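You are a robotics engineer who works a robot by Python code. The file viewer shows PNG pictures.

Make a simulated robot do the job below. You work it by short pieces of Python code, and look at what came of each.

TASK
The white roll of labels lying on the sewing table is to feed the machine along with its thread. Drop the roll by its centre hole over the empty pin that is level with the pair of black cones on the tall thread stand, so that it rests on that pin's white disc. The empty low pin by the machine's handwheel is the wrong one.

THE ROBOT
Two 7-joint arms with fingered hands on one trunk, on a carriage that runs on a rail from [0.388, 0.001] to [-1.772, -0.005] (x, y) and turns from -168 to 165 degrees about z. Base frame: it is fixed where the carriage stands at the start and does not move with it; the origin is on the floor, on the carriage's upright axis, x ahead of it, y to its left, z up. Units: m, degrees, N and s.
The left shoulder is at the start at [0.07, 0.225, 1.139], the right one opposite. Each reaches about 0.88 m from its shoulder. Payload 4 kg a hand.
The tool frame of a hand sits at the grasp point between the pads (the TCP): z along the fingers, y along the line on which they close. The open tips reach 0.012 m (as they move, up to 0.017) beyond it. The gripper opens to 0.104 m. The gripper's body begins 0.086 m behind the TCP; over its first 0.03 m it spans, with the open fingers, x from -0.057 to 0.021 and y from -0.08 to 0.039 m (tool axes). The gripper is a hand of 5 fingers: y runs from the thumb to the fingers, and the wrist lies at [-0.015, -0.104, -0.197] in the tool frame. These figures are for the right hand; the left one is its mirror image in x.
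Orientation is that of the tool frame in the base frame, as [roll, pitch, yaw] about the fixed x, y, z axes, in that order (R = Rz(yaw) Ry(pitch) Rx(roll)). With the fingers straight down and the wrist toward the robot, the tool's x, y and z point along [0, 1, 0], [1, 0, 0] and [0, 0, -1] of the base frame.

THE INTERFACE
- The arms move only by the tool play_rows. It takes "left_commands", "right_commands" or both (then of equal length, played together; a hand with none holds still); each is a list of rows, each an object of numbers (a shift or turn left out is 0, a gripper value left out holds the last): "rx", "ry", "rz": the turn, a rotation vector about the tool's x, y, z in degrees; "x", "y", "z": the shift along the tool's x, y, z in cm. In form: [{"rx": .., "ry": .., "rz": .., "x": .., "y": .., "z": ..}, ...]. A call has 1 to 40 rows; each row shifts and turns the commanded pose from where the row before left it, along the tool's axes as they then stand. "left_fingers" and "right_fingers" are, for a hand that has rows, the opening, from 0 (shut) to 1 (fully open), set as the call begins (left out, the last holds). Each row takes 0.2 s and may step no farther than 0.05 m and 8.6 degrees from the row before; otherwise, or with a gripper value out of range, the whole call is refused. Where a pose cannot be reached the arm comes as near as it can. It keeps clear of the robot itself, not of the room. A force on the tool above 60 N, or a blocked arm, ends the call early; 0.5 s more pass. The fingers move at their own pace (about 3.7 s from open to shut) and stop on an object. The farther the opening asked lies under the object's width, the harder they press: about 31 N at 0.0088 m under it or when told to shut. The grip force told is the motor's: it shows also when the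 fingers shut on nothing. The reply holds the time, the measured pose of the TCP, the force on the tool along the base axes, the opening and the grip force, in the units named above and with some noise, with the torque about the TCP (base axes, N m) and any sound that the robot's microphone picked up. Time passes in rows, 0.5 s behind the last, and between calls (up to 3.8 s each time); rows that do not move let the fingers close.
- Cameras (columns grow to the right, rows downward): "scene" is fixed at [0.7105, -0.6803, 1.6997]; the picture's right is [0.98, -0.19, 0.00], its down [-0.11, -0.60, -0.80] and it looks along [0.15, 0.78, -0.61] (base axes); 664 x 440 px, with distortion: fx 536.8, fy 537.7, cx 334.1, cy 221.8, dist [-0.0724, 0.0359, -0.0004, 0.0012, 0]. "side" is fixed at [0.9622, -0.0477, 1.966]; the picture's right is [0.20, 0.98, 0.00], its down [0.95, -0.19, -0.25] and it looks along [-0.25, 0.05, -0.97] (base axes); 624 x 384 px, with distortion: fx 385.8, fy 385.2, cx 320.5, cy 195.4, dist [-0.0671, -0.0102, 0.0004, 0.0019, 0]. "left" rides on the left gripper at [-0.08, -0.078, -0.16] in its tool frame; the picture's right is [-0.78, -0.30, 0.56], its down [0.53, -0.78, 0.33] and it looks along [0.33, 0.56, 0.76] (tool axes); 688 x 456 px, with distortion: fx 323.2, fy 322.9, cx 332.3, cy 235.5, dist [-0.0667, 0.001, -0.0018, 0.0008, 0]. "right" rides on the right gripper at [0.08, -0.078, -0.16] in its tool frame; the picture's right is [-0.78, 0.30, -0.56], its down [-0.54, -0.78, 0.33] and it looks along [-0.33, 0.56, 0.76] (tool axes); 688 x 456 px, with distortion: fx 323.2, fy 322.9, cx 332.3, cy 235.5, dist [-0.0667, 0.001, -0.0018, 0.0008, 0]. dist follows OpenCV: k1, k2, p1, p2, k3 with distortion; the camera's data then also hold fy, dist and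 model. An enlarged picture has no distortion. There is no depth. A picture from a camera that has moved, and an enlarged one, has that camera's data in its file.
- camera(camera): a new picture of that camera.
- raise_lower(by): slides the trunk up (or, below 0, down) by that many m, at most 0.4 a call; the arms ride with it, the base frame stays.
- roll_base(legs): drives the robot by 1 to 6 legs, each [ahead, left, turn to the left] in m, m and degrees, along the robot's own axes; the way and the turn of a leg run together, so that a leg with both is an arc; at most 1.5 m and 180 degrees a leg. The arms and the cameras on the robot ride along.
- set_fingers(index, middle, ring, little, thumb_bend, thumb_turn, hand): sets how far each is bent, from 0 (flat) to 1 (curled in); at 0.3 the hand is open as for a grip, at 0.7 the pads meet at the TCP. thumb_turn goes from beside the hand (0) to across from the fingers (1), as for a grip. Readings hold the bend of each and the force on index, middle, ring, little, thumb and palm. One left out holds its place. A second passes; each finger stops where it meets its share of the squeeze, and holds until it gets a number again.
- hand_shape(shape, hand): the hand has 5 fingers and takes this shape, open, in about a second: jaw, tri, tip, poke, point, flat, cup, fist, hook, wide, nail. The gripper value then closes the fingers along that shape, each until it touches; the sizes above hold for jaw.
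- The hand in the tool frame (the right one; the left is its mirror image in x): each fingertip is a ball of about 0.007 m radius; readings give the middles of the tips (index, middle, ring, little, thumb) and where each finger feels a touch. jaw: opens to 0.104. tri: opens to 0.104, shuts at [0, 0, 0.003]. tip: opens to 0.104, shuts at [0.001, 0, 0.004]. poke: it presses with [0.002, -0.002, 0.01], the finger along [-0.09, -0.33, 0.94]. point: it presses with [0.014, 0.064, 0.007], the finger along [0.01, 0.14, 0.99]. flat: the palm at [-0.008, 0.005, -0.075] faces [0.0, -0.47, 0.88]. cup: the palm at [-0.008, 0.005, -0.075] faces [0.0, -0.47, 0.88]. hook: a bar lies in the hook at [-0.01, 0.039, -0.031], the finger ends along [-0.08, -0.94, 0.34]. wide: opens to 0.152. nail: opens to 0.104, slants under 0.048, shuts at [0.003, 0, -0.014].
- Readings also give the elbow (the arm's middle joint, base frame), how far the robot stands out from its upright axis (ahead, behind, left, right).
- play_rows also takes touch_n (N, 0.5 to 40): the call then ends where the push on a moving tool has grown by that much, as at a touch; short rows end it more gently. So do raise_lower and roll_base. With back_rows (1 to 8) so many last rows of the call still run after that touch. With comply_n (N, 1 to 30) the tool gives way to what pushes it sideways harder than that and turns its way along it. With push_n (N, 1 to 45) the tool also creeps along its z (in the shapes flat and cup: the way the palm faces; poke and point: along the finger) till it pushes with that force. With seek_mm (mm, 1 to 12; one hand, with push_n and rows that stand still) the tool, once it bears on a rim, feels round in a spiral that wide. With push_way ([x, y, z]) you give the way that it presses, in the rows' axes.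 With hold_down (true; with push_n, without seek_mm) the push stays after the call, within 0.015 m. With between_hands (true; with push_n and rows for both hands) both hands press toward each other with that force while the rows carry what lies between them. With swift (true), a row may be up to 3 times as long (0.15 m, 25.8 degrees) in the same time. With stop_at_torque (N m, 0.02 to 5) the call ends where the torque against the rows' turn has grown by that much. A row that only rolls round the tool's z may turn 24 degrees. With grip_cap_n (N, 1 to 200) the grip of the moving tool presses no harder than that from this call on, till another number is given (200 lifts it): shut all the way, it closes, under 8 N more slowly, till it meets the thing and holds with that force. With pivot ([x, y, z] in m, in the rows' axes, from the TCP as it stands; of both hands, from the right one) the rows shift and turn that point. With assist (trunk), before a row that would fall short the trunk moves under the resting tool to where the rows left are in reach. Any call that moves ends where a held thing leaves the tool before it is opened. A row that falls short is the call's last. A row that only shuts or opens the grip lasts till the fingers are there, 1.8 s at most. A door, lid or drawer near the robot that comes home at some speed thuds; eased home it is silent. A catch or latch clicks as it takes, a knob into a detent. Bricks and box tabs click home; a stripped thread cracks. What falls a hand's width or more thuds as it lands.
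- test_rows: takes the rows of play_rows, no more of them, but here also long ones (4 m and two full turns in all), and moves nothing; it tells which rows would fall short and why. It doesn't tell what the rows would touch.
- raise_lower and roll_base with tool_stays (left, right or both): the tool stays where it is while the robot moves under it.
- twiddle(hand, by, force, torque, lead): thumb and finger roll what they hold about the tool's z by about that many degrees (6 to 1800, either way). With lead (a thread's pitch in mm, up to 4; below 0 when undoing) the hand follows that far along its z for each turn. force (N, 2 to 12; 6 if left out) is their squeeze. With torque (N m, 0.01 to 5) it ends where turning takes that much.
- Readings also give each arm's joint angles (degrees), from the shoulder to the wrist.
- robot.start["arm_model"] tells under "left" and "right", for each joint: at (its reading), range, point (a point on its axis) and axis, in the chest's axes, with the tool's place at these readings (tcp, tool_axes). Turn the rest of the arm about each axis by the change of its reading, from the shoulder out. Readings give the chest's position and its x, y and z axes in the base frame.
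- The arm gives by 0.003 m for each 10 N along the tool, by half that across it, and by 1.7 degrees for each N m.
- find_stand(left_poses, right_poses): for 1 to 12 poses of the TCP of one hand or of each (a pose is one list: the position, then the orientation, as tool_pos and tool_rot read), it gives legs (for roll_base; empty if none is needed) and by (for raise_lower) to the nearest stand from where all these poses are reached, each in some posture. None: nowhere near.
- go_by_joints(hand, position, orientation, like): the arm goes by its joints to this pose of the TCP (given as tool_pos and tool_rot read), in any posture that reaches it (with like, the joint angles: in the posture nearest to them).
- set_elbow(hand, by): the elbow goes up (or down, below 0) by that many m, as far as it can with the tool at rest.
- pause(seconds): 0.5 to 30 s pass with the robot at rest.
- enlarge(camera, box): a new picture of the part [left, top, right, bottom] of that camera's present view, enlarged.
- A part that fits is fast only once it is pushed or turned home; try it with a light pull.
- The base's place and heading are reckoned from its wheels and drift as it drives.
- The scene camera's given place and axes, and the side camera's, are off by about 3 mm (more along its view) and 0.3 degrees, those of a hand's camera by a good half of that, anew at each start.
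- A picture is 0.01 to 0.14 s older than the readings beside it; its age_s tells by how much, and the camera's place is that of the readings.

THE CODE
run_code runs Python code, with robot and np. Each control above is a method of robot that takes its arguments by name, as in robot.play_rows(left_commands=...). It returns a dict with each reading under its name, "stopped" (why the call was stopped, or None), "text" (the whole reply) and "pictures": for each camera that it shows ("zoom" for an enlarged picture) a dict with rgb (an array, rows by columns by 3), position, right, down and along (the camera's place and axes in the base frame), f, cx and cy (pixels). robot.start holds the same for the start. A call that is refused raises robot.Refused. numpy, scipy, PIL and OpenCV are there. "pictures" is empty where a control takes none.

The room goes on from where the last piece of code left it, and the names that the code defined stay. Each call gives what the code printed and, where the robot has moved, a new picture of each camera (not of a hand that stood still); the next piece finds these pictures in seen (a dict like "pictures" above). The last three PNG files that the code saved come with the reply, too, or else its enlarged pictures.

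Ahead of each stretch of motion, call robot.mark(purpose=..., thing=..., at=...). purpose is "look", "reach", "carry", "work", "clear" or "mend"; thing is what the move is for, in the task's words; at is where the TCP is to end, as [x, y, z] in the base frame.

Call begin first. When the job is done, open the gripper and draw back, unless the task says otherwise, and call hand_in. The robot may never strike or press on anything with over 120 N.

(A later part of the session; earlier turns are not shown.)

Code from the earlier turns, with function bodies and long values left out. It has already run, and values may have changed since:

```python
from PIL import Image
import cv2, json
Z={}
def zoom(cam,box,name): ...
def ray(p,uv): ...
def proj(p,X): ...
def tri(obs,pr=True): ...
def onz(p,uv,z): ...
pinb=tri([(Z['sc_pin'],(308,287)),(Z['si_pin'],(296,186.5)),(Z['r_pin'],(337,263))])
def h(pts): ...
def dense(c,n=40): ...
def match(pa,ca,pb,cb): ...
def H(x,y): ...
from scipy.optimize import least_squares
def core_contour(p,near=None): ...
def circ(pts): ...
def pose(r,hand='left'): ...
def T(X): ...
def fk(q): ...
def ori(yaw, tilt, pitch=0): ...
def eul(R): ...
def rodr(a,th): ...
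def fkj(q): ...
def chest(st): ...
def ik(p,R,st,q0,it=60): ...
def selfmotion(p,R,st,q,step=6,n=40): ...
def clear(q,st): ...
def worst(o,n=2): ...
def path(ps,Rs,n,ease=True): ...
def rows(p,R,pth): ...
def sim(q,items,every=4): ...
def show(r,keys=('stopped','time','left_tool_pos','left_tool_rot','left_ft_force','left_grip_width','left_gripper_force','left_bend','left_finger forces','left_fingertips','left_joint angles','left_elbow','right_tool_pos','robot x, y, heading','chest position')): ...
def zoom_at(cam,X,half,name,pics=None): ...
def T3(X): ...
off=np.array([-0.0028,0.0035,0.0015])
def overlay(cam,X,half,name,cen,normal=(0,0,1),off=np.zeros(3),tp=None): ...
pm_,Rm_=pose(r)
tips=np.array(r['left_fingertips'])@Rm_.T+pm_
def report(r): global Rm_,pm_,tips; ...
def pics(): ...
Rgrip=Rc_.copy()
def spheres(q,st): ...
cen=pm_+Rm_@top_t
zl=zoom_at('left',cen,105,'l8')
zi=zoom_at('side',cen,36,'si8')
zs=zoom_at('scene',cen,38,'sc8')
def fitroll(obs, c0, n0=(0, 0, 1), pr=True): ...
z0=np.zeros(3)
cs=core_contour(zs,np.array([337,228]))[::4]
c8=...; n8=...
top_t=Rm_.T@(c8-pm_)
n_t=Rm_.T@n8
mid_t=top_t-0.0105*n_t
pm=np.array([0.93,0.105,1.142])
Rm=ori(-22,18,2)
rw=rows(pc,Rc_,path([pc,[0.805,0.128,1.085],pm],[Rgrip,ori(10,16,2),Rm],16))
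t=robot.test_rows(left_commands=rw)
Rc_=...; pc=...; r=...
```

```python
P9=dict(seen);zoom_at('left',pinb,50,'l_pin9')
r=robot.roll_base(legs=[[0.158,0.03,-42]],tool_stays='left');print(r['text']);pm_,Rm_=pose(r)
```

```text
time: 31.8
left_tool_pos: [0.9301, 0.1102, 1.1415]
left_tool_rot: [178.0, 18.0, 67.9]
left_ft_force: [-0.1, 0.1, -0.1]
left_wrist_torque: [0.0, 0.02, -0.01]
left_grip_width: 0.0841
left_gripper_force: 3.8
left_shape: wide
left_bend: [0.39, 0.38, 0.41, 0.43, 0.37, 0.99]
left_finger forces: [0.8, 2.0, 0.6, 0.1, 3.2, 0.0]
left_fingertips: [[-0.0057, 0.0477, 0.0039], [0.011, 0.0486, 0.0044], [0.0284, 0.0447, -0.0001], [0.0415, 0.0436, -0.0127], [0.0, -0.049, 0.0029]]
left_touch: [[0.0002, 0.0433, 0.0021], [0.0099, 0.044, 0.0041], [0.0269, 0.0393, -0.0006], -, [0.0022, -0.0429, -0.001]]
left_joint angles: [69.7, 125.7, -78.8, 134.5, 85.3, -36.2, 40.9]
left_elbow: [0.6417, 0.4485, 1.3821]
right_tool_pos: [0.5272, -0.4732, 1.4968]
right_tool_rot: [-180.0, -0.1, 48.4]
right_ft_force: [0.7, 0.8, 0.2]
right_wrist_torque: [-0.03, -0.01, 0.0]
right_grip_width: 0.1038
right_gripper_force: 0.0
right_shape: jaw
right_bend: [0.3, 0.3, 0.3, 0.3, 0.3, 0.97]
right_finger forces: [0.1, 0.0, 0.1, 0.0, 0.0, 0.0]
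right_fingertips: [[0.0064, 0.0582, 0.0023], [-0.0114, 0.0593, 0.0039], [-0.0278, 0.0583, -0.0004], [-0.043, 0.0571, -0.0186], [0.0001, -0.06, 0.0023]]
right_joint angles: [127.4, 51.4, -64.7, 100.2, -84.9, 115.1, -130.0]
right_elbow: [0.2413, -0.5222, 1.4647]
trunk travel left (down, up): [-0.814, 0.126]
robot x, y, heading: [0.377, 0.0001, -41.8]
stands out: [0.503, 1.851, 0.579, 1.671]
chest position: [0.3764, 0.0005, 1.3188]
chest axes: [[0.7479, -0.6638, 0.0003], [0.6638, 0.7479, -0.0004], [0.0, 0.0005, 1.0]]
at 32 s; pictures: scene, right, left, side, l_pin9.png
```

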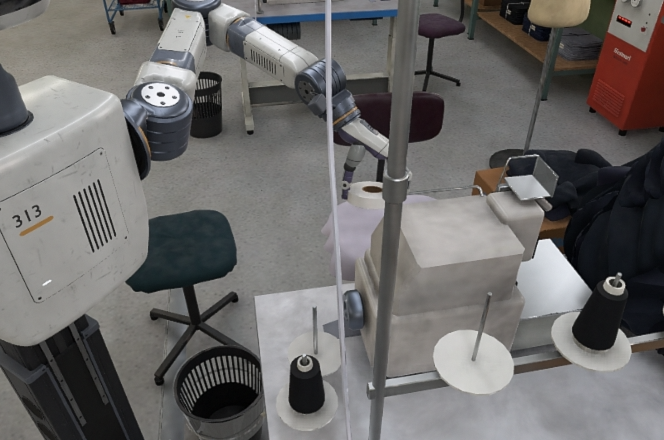

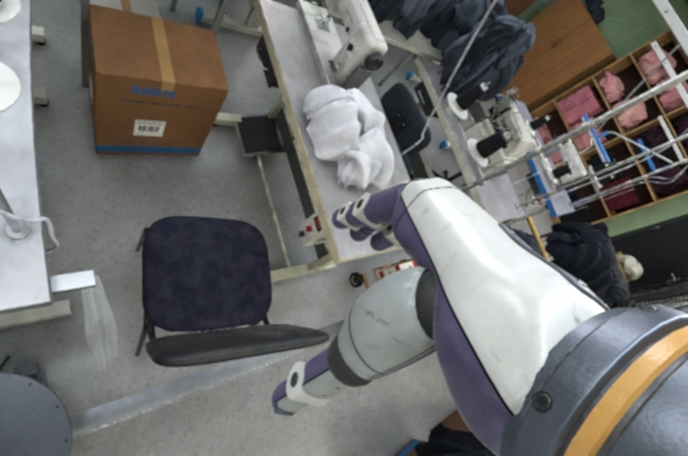

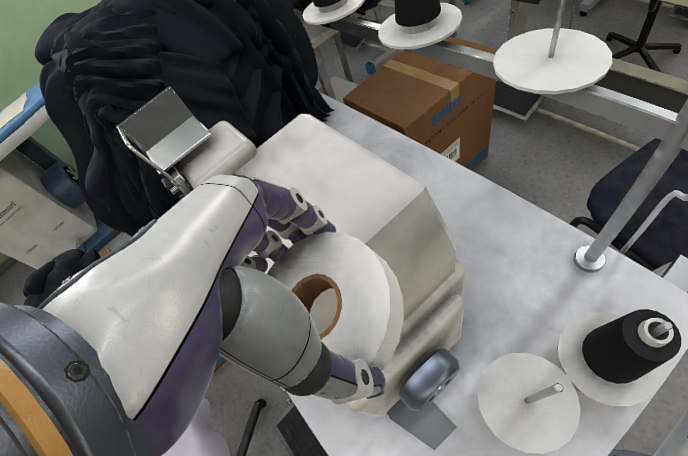

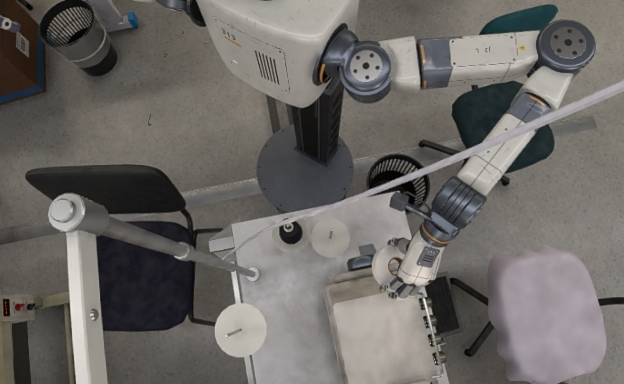

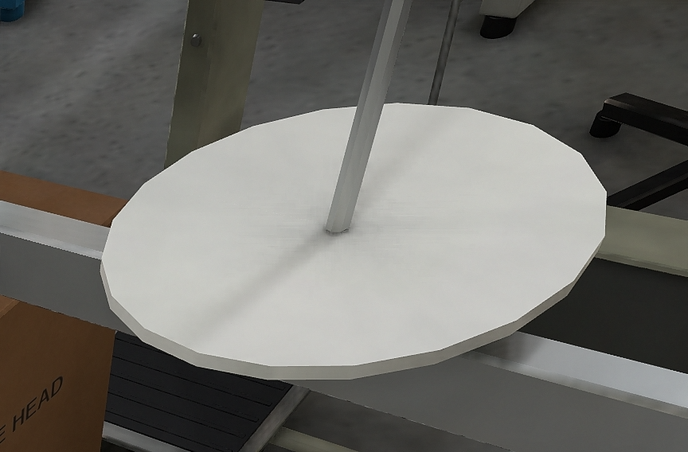

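```python
P10=dict(seen)
pt2=tri([(Z['sc_pin'],(362,62)),(Z['si_pin'],(227,217))]);pb2=tri([(Z['sc_pin'],(308,285)),(Z['si_pin'],(296,186.5))])
print(pt2+off,pb2+off,proj(P9['left'],pb2+off),proj(Z['l_pin9'],pb2+off),proj(P10['left'],pb2+off))
PIN=pt2+off
st2=(0.3764,-41.6,1.3188);q0=np.array(r['left_joint angles']);pc,Rc_=pm_.copy(),Rm_.copy()
Rp=ori(-70,20,2);ph=PIN+[0,0,0.042]-Rp@mid_t;print(ph)
pth=path([pc,[1.003,0.02,1.165],[1.012,-0.12,1.238],ph],[Rc_,ori(-43,20,2),ori(-60,20,2),Rp],20)
q=sim(q0,[(p,R,st2) for p,R in pth],2)
rw=rows(pc,Rc_,pth);print(robot.test_rows(left_commands=rw)['text'])
```

```text
[ 1.0003 -0.2357  1.2098] [0.0008, 0.0008]
[ 1.0006 -0.2354  1.0745] [0.0003, 0.0003]
[ 0.99750847 -0.23223361  1.21126573] [ 0.9977788  -0.23185498  1.07595592] [[544.25292926  61.15773307]] [[336.88577131 237.13453227]] [[550.28010594  58.13699932]]
[ 0.98704481 -0.23865599  1.25776724]
[0.944 0.099 1.143] [  0.38 -41.6    1.32] [ 70. 122. -78. 131.  89. -37.  36.] el [0.66 0.45 1.38] 0.0 [(0.044, 'mach', 'roll'), (0.085, 'cord', 'cam')]
[0.976 0.068 1.15 ] [  0.38 -41.6    1.32] [ 70. 113. -75. 122.  97. -41.  25.] el [0.71 0.43 1.36] 0.0 [(0.05, 'mach', 'roll'), (0.078, 'cord', 'cam')]
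[1.    0.031 1.161] [  0.38 -41.6    1.32] [ 72. 103. -72. 114. 104. -47.  15.] el [0.76 0.41 1.34] 0.0 [(0.061, 'mach', 'roll'), (0.076, 'cord', 'cam')]
[ 1.006 -0.008  1.178] [  0.38 -41.6    1.32] [ 73.  95. -68. 110. 105. -53.  13.] el [0.8  0.38 1.33] 0.0 [(0.065, 'cord', 'cam'), (0.077, 'mach', 'roll')]
[ 1.01  -0.05   1.204] [  0.38 -41.6    1.32] [ 76.  87. -65. 105. 104. -59.  13.] el [0.83 0.35 1.32] 0.0 [(0.063, 'cord', 'cam'), (0.103, 'mach', 'roll')]
[ 1.012 -0.093  1.228] [  0.38 -41.6    1.32] [ 79.  78. -63. 100. 104. -66.  12.] el [0.86 0.31 1.31] 0.0 [(0.078, 'cord', 'cam'), (0.126, 'cone', 'f')]
[ 1.011 -0.137  1.242] [  0.38 -41.6    1.32] [ 82.  69. -62.  94. 103. -69.  10.] el [0.89 0.26 1.31] 0.0 [(0.102, 'cord', 'cam'), (0.105, 'cone', 'f')]
[ 1.003 -0.182  1.252] [  0.38 -41.6    1.32] [ 84.  62. -63.  90. 102. -71.  10.] el [0.9  0.22 1.31] 0.0 [(0.089, 'pole', 'roll'), (0.102, 'cone', 'f')]
[ 0.992 -0.222  1.257] [  0.38 -41.6    1.32] [ 86.  55. -64.  86. 101. -72.   9.] el [0.91 0.18 1.31] 0.0 [(0.07, 'pole', 'roll'), (0.099, 'cord', 'fore')]
[ 0.987 -0.239  1.258] [  0.38 -41.6    1.32] [ 86.  53. -64.  84. 100. -72.   9.] el [0.92 0.17 1.31] 0.0 [(0.06, 'pole', 'cam'), (0.096, 'cord', 'fore')]
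every row is in reach
left fingertips at the last pose, as now bent (base frame): [[0.997, -0.287, 1.258], [1.012, -0.283, 1.252], [1.027, -0.274, 1.25], [1.043, -0.266, 1.257], [0.969, -0.194, 1.253]]
at 32 s; pictures: scene, side
```

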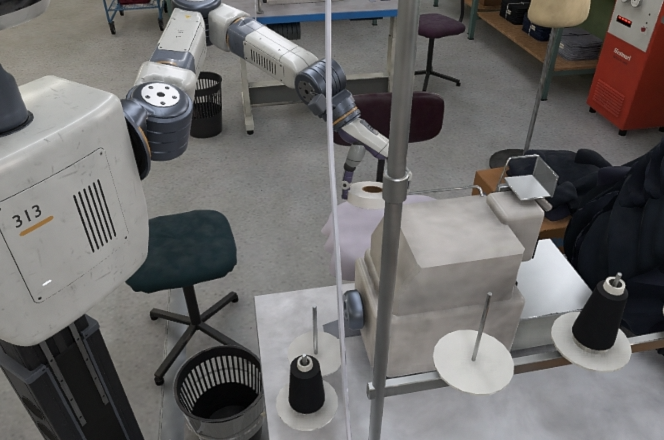

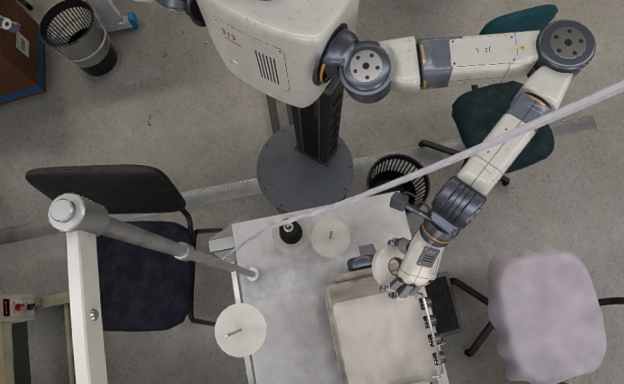

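```python
robot.mark(purpose='carry',thing='white roll of labels',at=ph.round(3).tolist())
r=robot.play_rows(left_commands=rw);pc,Rc_=ph,Rp;report(r)
```

```text
stopped None
time 36.4
left_tool_pos [0.9862, -0.24, 1.2571]
left_tool_rot [178.0, 20.0, 19.2]
left_ft_force [-0.6, -0.9, 0.3]
left_grip_width 0.0814
left_gripper_force 3.7
left_bend [0.39, 0.38, 0.41, 0.43, 0.39, 0.99]
left_finger forces [0.8, 1.8, 0.7, 0.1, 3.0, 0.0]
left_fingertips [[-0.0057, 0.0477, 0.0039], [0.011, 0.0486, 0.0044], [0.0284, 0.0447, -0.0001], [0.0415, 0.0436, -0.0127], [0.0006, -0.0488, 0.0031]]
left_joint angles [85.9, 52.0, -63.6, 84.1, 100.1, -72.3, 9.1]
left_elbow [0.914, 0.1677, 1.3137]
chest position [0.3764, 0.0, 1.3187]
* left_touch [[-0.0007, 0.0423, 0.0018], [0.0101, 0.0439, 0.0037], [0.0266, 0.0376, -0.0003], None, [0.0014, -0.0421, 0.0029]]
* left joints allow a turn about the tool's z of [80.0, -150.0]
tips [[0.9961, -0.2872, 1.257], [1.0111, -0.2829, 1.2508], [1.0266, -0.2732, 1.2489], [1.0418, -0.2663, 1.2563], [0.9692, -0.1944, 1.2524]]
touch [[0.9994, -0.2802, 1.257], [1.0089, -0.2787, 1.2516], [1.0227, -0.2671, 1.2495], None, [0.9722, -0.2004, 1.2525]]
at 36 s; pictures: scene, left, side
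```

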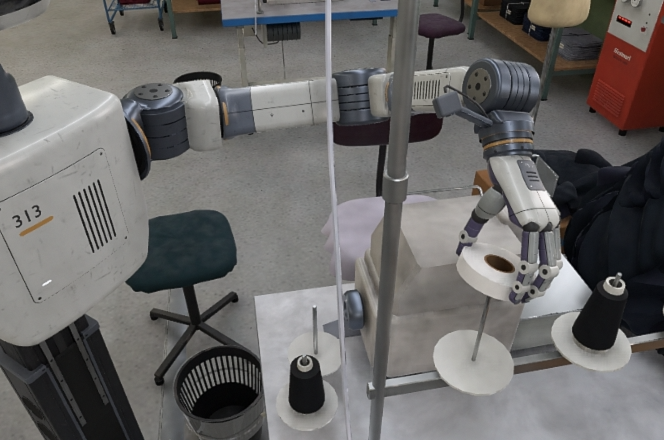

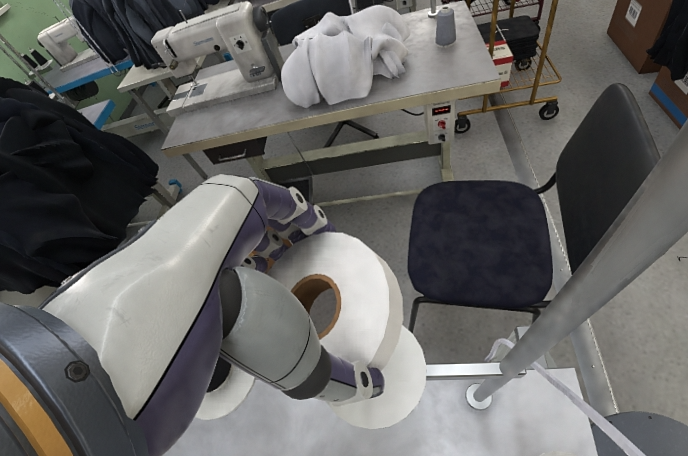

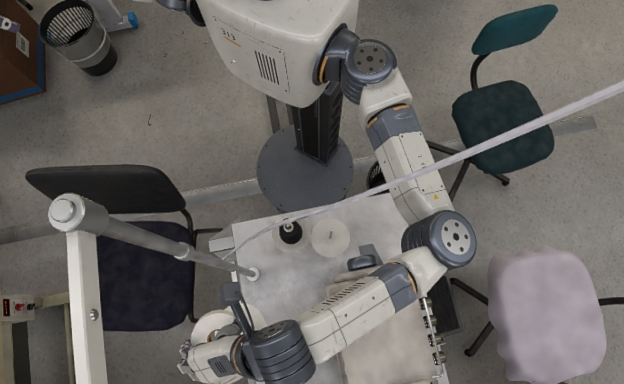

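```python
P11=dict(seen);cen=pm_+Rm_@top_t;nn=Rm_@n_t;print(cen,nn)
zl=zoom_at('left',cen-[0,0,0.06],115,'l11');zi=zoom_at('side',cen,40,'si11');zs=zoom_at('scene',cen-[0,0,0.02],50,'sc11')
a=np.linspace(0,2*np.pi,60);e1=np.cross(nn,[0,1,0]);e1/=np.linalg.norm(e1);e2=np.cross(nn,e1)
for p,n,o in ((zl,'l11',z0),(zi,'si11',off),(zs,'sc11',off)):
    im=p['rgb'].copy()
    for rr in (0.0475,0.0198):
        for u,v in proj(p,cen-o+rr*(np.outer(np.cos(a),e1)+np.outer(np.sin(a),e2))): cv2.circle(im,(int(round(u)),int(round(v))),1,(255,0,0),-1)
    for u,v in proj(p,pb2+off-o+0.0585*np.c_[np.cos(a),np.sin(a),0*a]): cv2.circle(im,(int(round(u)),int(round(v))),1,(0,0,255),-1)
    for u,v in proj(p,np.linspace(pb2,pt2,20)+off-o): cv2.circle(im,(int(round(u)),int(round(v))),1,(0,255,0),-1)
    Image.fromarray(im).save(n+'.png')
```

```text
[ 0.99931604 -0.23266479  1.26272089] [0.25175707 0.08813637 0.96376883]
at 36 s; pictures: l11.png, si11.png, sc11.png
```

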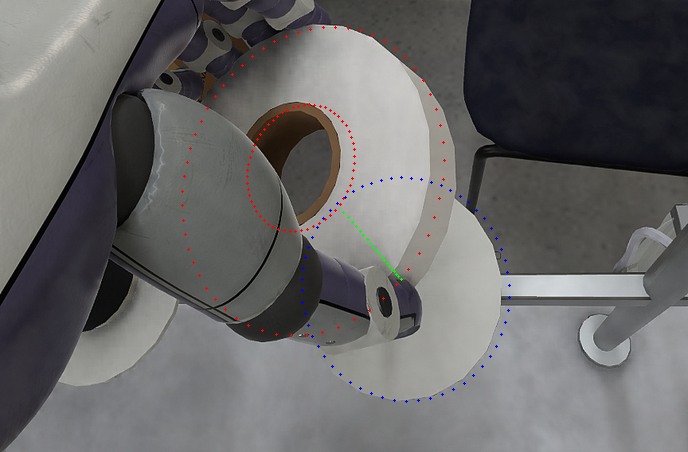

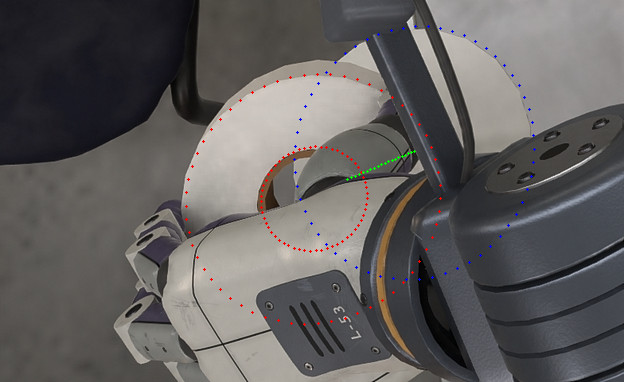

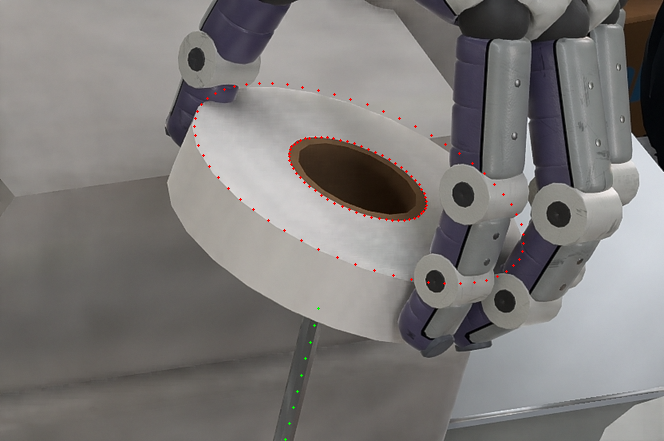

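```python
sidev=np.array([np.sin(np.radians(70)),np.cos(np.radians(70)),0])
def at(depth,tilt,o):
    R=ori(-70,tilt,2);return PIN+[0,0,-depth]+o*sidev-R@mid_t,R
pc=(ph+pm_)/2;Rc_=Rp
way=[(pc,Rc_),at(0.008,21,0.001),at(0.058,30,0.002)]
robot.mark(purpose='carry',thing='white roll of labels',at=at(0.101,30,0.002)[0].round(3).tolist())
r=robot.play_rows(left_commands=rows(pc,Rc_,path([w[0] for w in way],[w[1] for w in way],20,ease=False)),touch_n=2.0);pc,Rc_=way[-1];print(pc);report(r)
```

```text
[ 0.9897919  -0.23758104  1.15978781]
stopped None
time 40.8
left_tool_pos [0.9918, -0.2389, 1.1606]
left_tool_rot [177.4, 30.1, 18.8]
left_ft_force [-0.4, 0.3, -0.4]
left_grip_width 0.0846
left_gripper_force 3.9
left_bend [0.39, 0.37, 0.41, 0.43, 0.38, 0.99]
left_finger forces [1.1, 2.0, 0.9, 0.0, 3.6, 0.0]
left_fingertips [[-0.0057, 0.0477, 0.0039], [0.011, 0.0486, 0.0044], [0.0268, 0.045, -0.0001], [0.0431, 0.0451, -0.013], [-0.0001, -0.0487, 0.0034]]
left_joint angles [72.7, 53.9, -63.2, 81.2, 108.2, -62.6, 0.6]
left_elbow [0.9117, 0.1805, 1.2654]
chest position [0.3766, 0.0, 1.3188]
* left_touch [[-0.0027, 0.0423, 0.0012], [0.0089, 0.0434, 0.0043], [0.0261, 0.0395, 0.0], None, [0.0022, -0.0427, -0.0009]]
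* left joints allow a turn about the tool's z of [80.0, -150.0]
tips [[1.0017, -0.286, 1.162], [1.0155, -0.2823, 1.1532], [1.0293, -0.2736, 1.149], [1.0486, -0.2665, 1.152], [0.9734, -0.1939, 1.1558]]
touch [[1.0036, -0.2796, 1.1626], [1.012, -0.278, 1.1541], [1.0267, -0.2687, 1.1491], None, [0.9793, -0.198, 1.1586]]
at 41 s; pictures: scene, left, side
```

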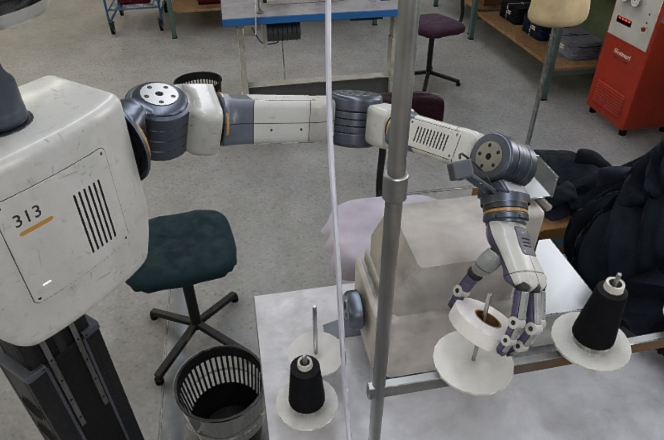

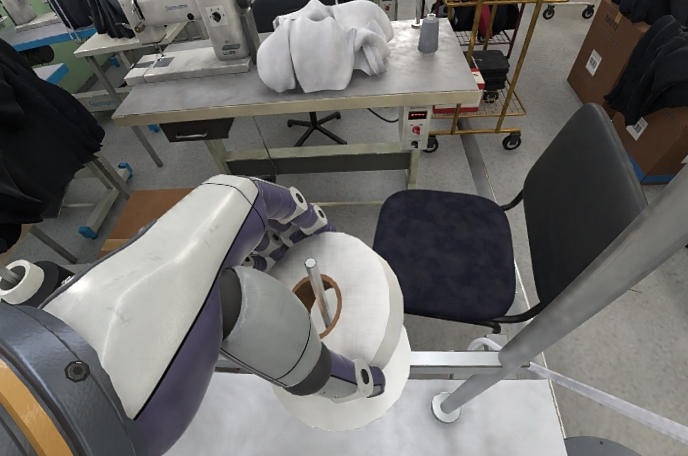

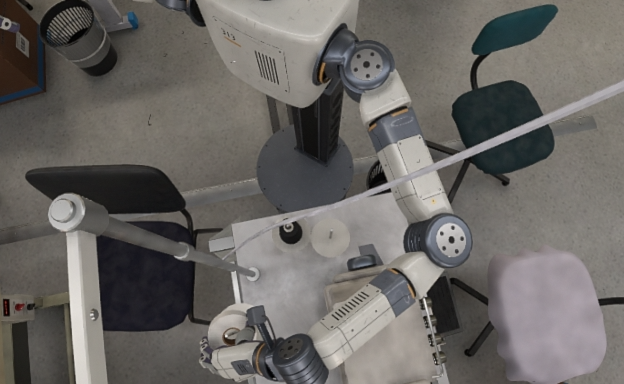

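```python
pc,Rc_=pm_.copy(),Rm_.copy();pn=pc+[-0.0012,0,-0.046]
r=robot.play_rows(left_commands=rows(pc,Rc_,path([pc,pn],[Rc_,Rc_],10,ease=False)),touch_n=1.5);report(r)
cen=pm_+Rm_@top_t
zl=zoom_at('left',cen,115,'l12');zi=zoom_at('side',cen,40,'si12');zs=zoom_at('scene',cen+[0,0,0.01],60,'sc12')
```

```text
stopped None
time 43.5
left_tool_pos [0.9896, -0.2393, 1.1142]
left_tool_rot [177.4, 30.1, 18.8]
left_ft_force [0.3, 0.5, -0.1]
left_grip_width 0.0825
left_gripper_force 4.4
left_bend [0.39, 0.38, 0.41, 0.43, 0.38, 0.98]
left_finger forces [1.1, 2.1, 0.6, 0.1, 3.4, 0.0]
left_fingertips [[-0.0057, 0.0477, 0.0039], [0.011, 0.0486, 0.0044], [0.0282, 0.0452, -0.0002], [0.0431, 0.0451, -0.013], [-0.0001, -0.0487, 0.0034]]
left_joint angles [67.5, 53.7, -63.2, 81.0, 107.5, -58.7, -2.5]
left_elbow [0.9054, 0.186, 1.2464]
chest position [0.3756, 0.0005, 1.3194]
* left_touch [[-0.0012, 0.0435, 0.0011], [0.0103, 0.0446, 0.0038], [0.0257, 0.0392, -0.0006], None, [0.0013, -0.0427, 0.0005]]
* left joints allow a turn about the tool's z of [80.0, -150.0]
tips [[0.9995, -0.2864, 1.1156], [1.0133, -0.2827, 1.1068], [1.0283, -0.2738, 1.102], [1.0464, -0.2669, 1.1056], [0.9712, -0.1943, 1.1094]]
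touch [[1.0031, -0.2807, 1.1156], [1.0116, -0.2791, 1.1075], [1.0244, -0.2688, 1.1034], None, [0.9758, -0.199, 1.1114]]
at 43 s; pictures: scene, left, side, l12.png, si12.png, sc12.png
```

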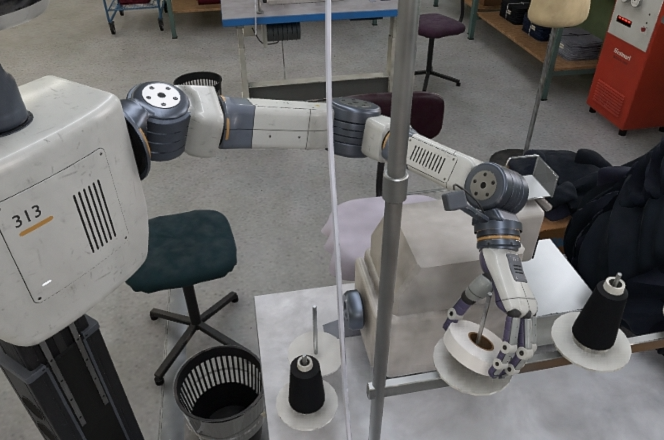

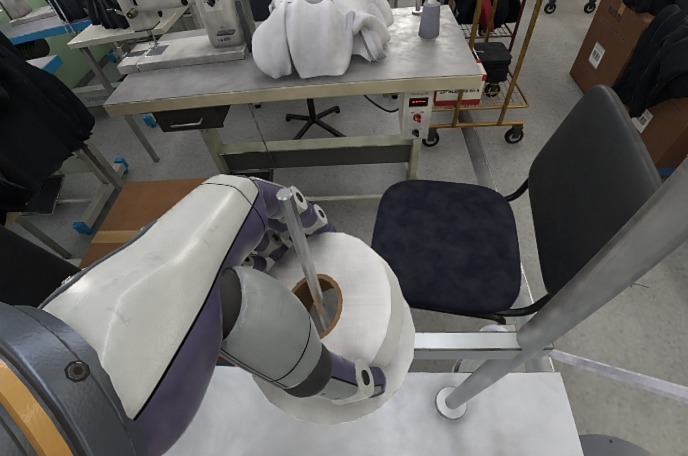

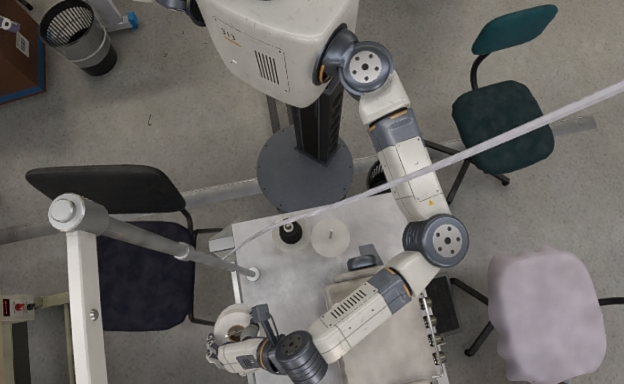

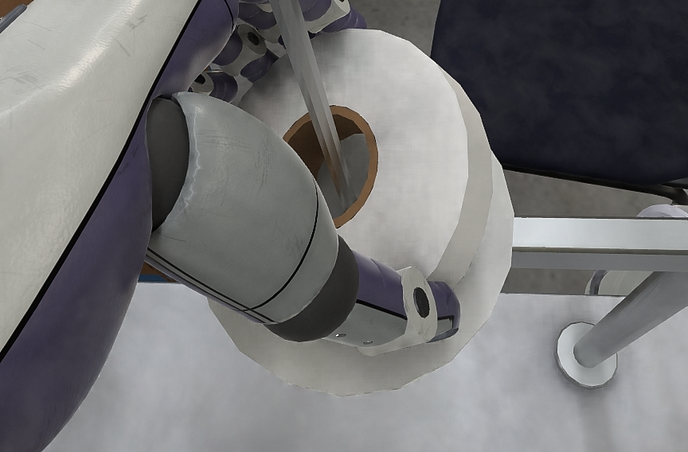

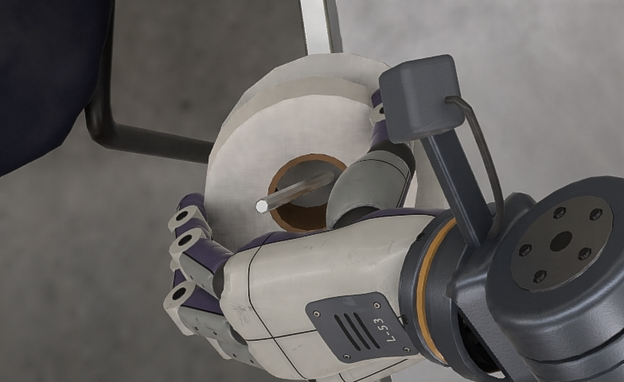

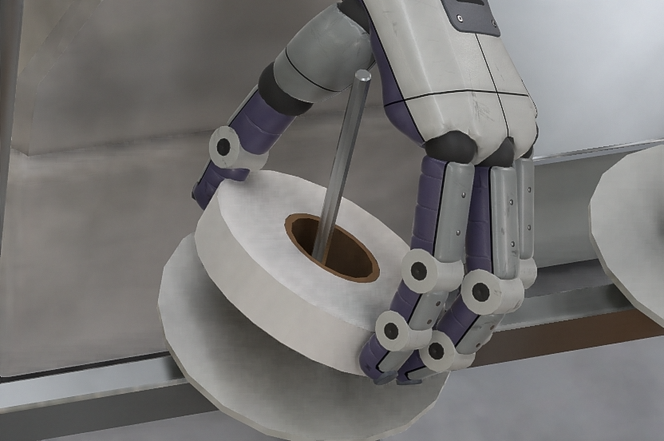

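```python
pc,Rc_=pm_.copy(),Rm_.copy();pe=np.array([1.015,-0.05,1.225]);Re=ori(-55,27,2)
pth=path([pc,pc+0.012*sidev+[0,0,0.07],[1.018,-0.205,1.245],pe],[Rc_,Rc_,ori(-68,30,2),Re],16)
sim(np.array(r['left_joint angles']),[(p,R,st2) for p,R in pth],2)
robot.mark(purpose='clear',thing='white roll of labels',at=pe.tolist())
r=robot.play_rows(left_commands=[{'x':0}]*4,left_fingers=0.78);report(r)
if max(r['left_finger forces'])<0.35 and r['left_grip_width']>0.108:
    r=robot.play_rows(left_commands=rows(pc,Rc_,pth));report(r)
zs=zoom_at('scene',pb2+[0,0,0.05],65,'sc13');zi=zoom_at('side',pb2+[0,0,0.02],38,'si13')
```

```text
[ 0.992 -0.239  1.133] [  0.38 -41.6    1.32] [ 69.  54. -63.  81. 108. -61.  -2.] el [0.91 0.18 1.25] 0.0002 [(0.067, 'cone', 'h'), (0.071, 'pole', 'roll')]
[ 0.999 -0.236  1.174] [  0.38 -41.6    1.32] [ 74.  53. -62.  79. 108. -65.   0.] el [0.91 0.18 1.27] 0.0 [(0.074, 'cone', 'f'), (0.078, 'pole', 'roll')]
[ 1.011 -0.225  1.221] [  0.38 -41.6    1.32] [ 79.  54. -61.  77. 109. -70.   2.] el [0.91 0.18 1.29] 0.0 [(0.073, 'cone', 'f'), (0.089, 'pole', 'roll')]
[ 1.018 -0.2    1.245] [  0.38 -41.6    1.32] [ 81.  57. -60.  78. 110. -73.   3.] el [0.91 0.19 1.3 ] 0.0 [(0.078, 'cone', 'f'), (0.099, 'pole', 'roll')]
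[ 1.018 -0.168  1.244] [  0.38 -41.6    1.32] [ 79.  63. -60.  84. 109. -71.   6.] el [0.9  0.23 1.3 ] 0.0 [(0.085, 'cone', 'f'), (0.108, 'pole', 'roll')]
[ 1.017 -0.125  1.24 ] [  0.38 -41.6    1.32] [ 77.  71. -59.  90. 110. -69.   8.] el [0.88 0.27 1.3 ] 0.0 [(0.104, 'cone', 'f'), (0.116, 'cord', 'cam')]
[ 1.016 -0.075  1.231] [  0.38 -41.6    1.32] [ 74.  80. -58.  96. 113. -66.   7.] el [0.86 0.32 1.31] 0.0 [(0.094, 'cord', 'cam'), (0.125, 'mach', 'roll')]
[ 1.015 -0.05   1.225] [  0.38 -41.6    1.32] [ 72.  85. -59.  98. 114. -64.   5.] el [0.84 0.34 1.31] 0.0001 [(0.088, 'cord', 'cam'), (0.119, 'mach', 'roll')]
stopped None
time 45.2
left_tool_pos [0.9896, -0.239, 1.1142]
left_tool_rot [177.4, 30.1, 18.8]
left_ft_force [0.3, -0.2, 0.4]
left_grip_width 0.1169
left_gripper_force 0.0
left_bend [0.26, 0.26, 0.25, 0.23, 0.08, 0.97]
left_finger forces [0.0, 0.0, 0.0, 0.0, 0.0, 0.0]
left_fingertips [[-0.0065, 0.066, -0.0008], [0.0106, 0.0662, -0.0005], [0.0278, 0.0672, -0.0032], [0.0433, 0.0619, -0.023], [0.0004, -0.0656, -0.0026]]
left_joint angles [67.5, 53.7, -63.2, 81.0, 107.6, -58.7, -2.6]
left_elbow [0.9054, 0.186, 1.2464]
chest position [0.3756, 0.0006, 1.3194]
* left_mean force [0.04, 0.04, -0.18]
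* right_mean force [0.16, -0.03, -0.11]
* left joints allow a turn about the tool's z of [80.0, -150.0]
tips [[1.0073, -0.3026, 1.1207], [1.0212, -0.2981, 1.1119], [1.0369, -0.2937, 1.1057], [1.0569, -0.2803, 1.1148], [0.9686, -0.1768, 1.1137]]
stopped None
time 48.9
left_tool_pos [1.0155, -0.0489, 1.227]
left_tool_rot [178.1, 27.1, 33.9]
left_ft_force [-0.1, 0.3, 0.1]
left_grip_width 0.1169
left_gripper_force 0.1
left_bend [0.26, 0.26, 0.25, 0.2, 0.08, 0.97]
left_finger forces [0.0, 0.0, 0.0, 0.0, 0.0, 0.0]
left_fingertips [[-0.0065, 0.066, -0.0008], [0.0106, 0.0662, -0.0005], [0.0278, 0.0672, -0.0032], [0.044, 0.0641, -0.024], [-0.0006, -0.0667, -0.0018]]
left_joint angles [74.4, 84.4, -60.2, 97.6, 114.6, -64.6, 5.7]
left_elbow [0.8409, 0.3396, 1.3118]
chest position [0.3773, -0.0004, 1.3175]
* left joints allow a turn about the tool's z of [90.0, -160.0]
tips [[1.0486, -0.1061, 1.2326], [1.0612, -0.0979, 1.2246], [1.0755, -0.0894, 1.2192], [1.0932, -0.0729, 1.2302], [0.9777, 0.0061, 1.2269]]
at 49 s; pictures: scene, left, side, sc13.png, si13.png
```

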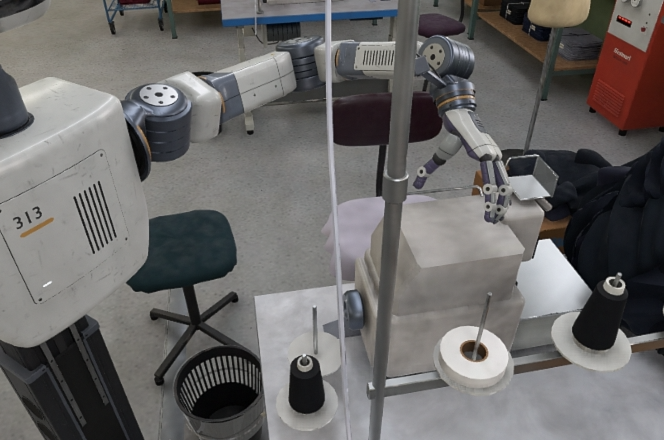

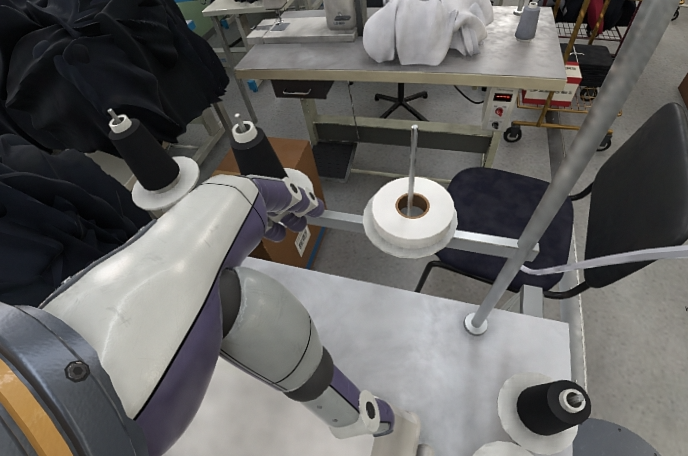

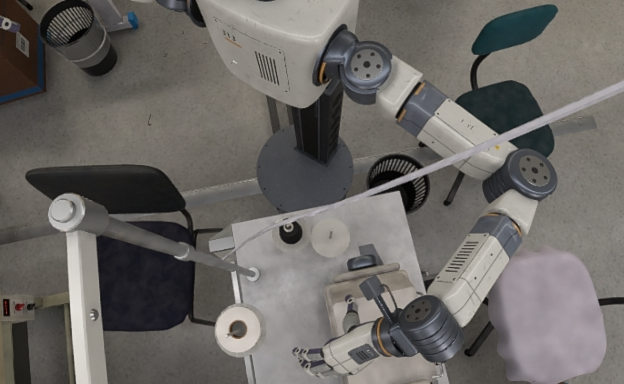

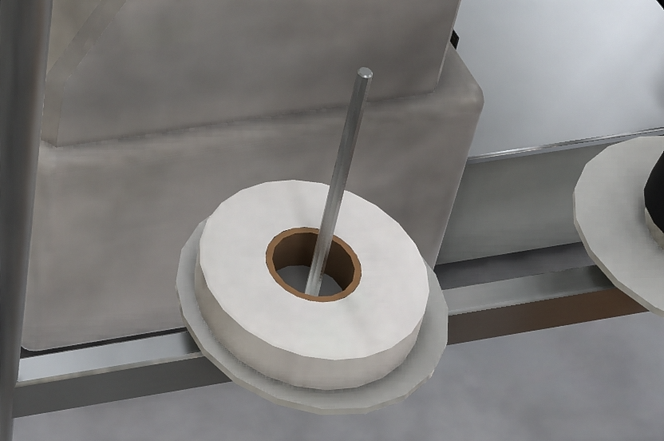

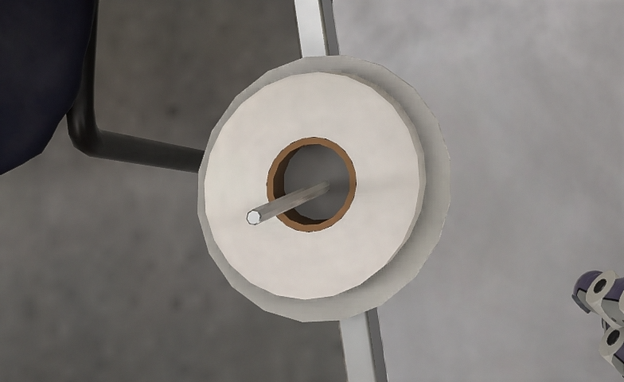

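```python
c=tri([(zs,(313.5,264)),(zi,(311.5,184))]);print('top above disc',c[2]-pb2[2],'off axis',np.linalg.norm(c[:2]-pb2[:2]))
def hull(p,near):
    im=p['rgb'].astype(float);m=((im[...,0]-im[...,2])>0.28*im[...,0]+4)&(im[...,0]>im[...,1]*1.12)
    v,u=np.nonzero(m);k=np.hypot(u-near[0],v-near[1])<60
    return cv2.convexHull(np.c_[u[k],v[k]].astype(np.int32))[:,0].astype(float)
fitroll([(zs,hull(zs,(313,264)),0.0197,0,z0),(zi,hull(zi,(311,184)),0.0197,0,z0)],c);
```

```text
[ 0.9975 -0.2366  1.0967] [0.0005, 0.0005]
top above disc 0.02226582919219222 off axis 0.003289018989553949
centre [ 0.9973 -0.2366  1.097 ] normal [0.003 0.007 1.   ] tilt 0.4 rms 0.00034
at 49 s; pictures: none, as the robot has not moved
```

Request:
hand_in()

```text
Handed in.
```

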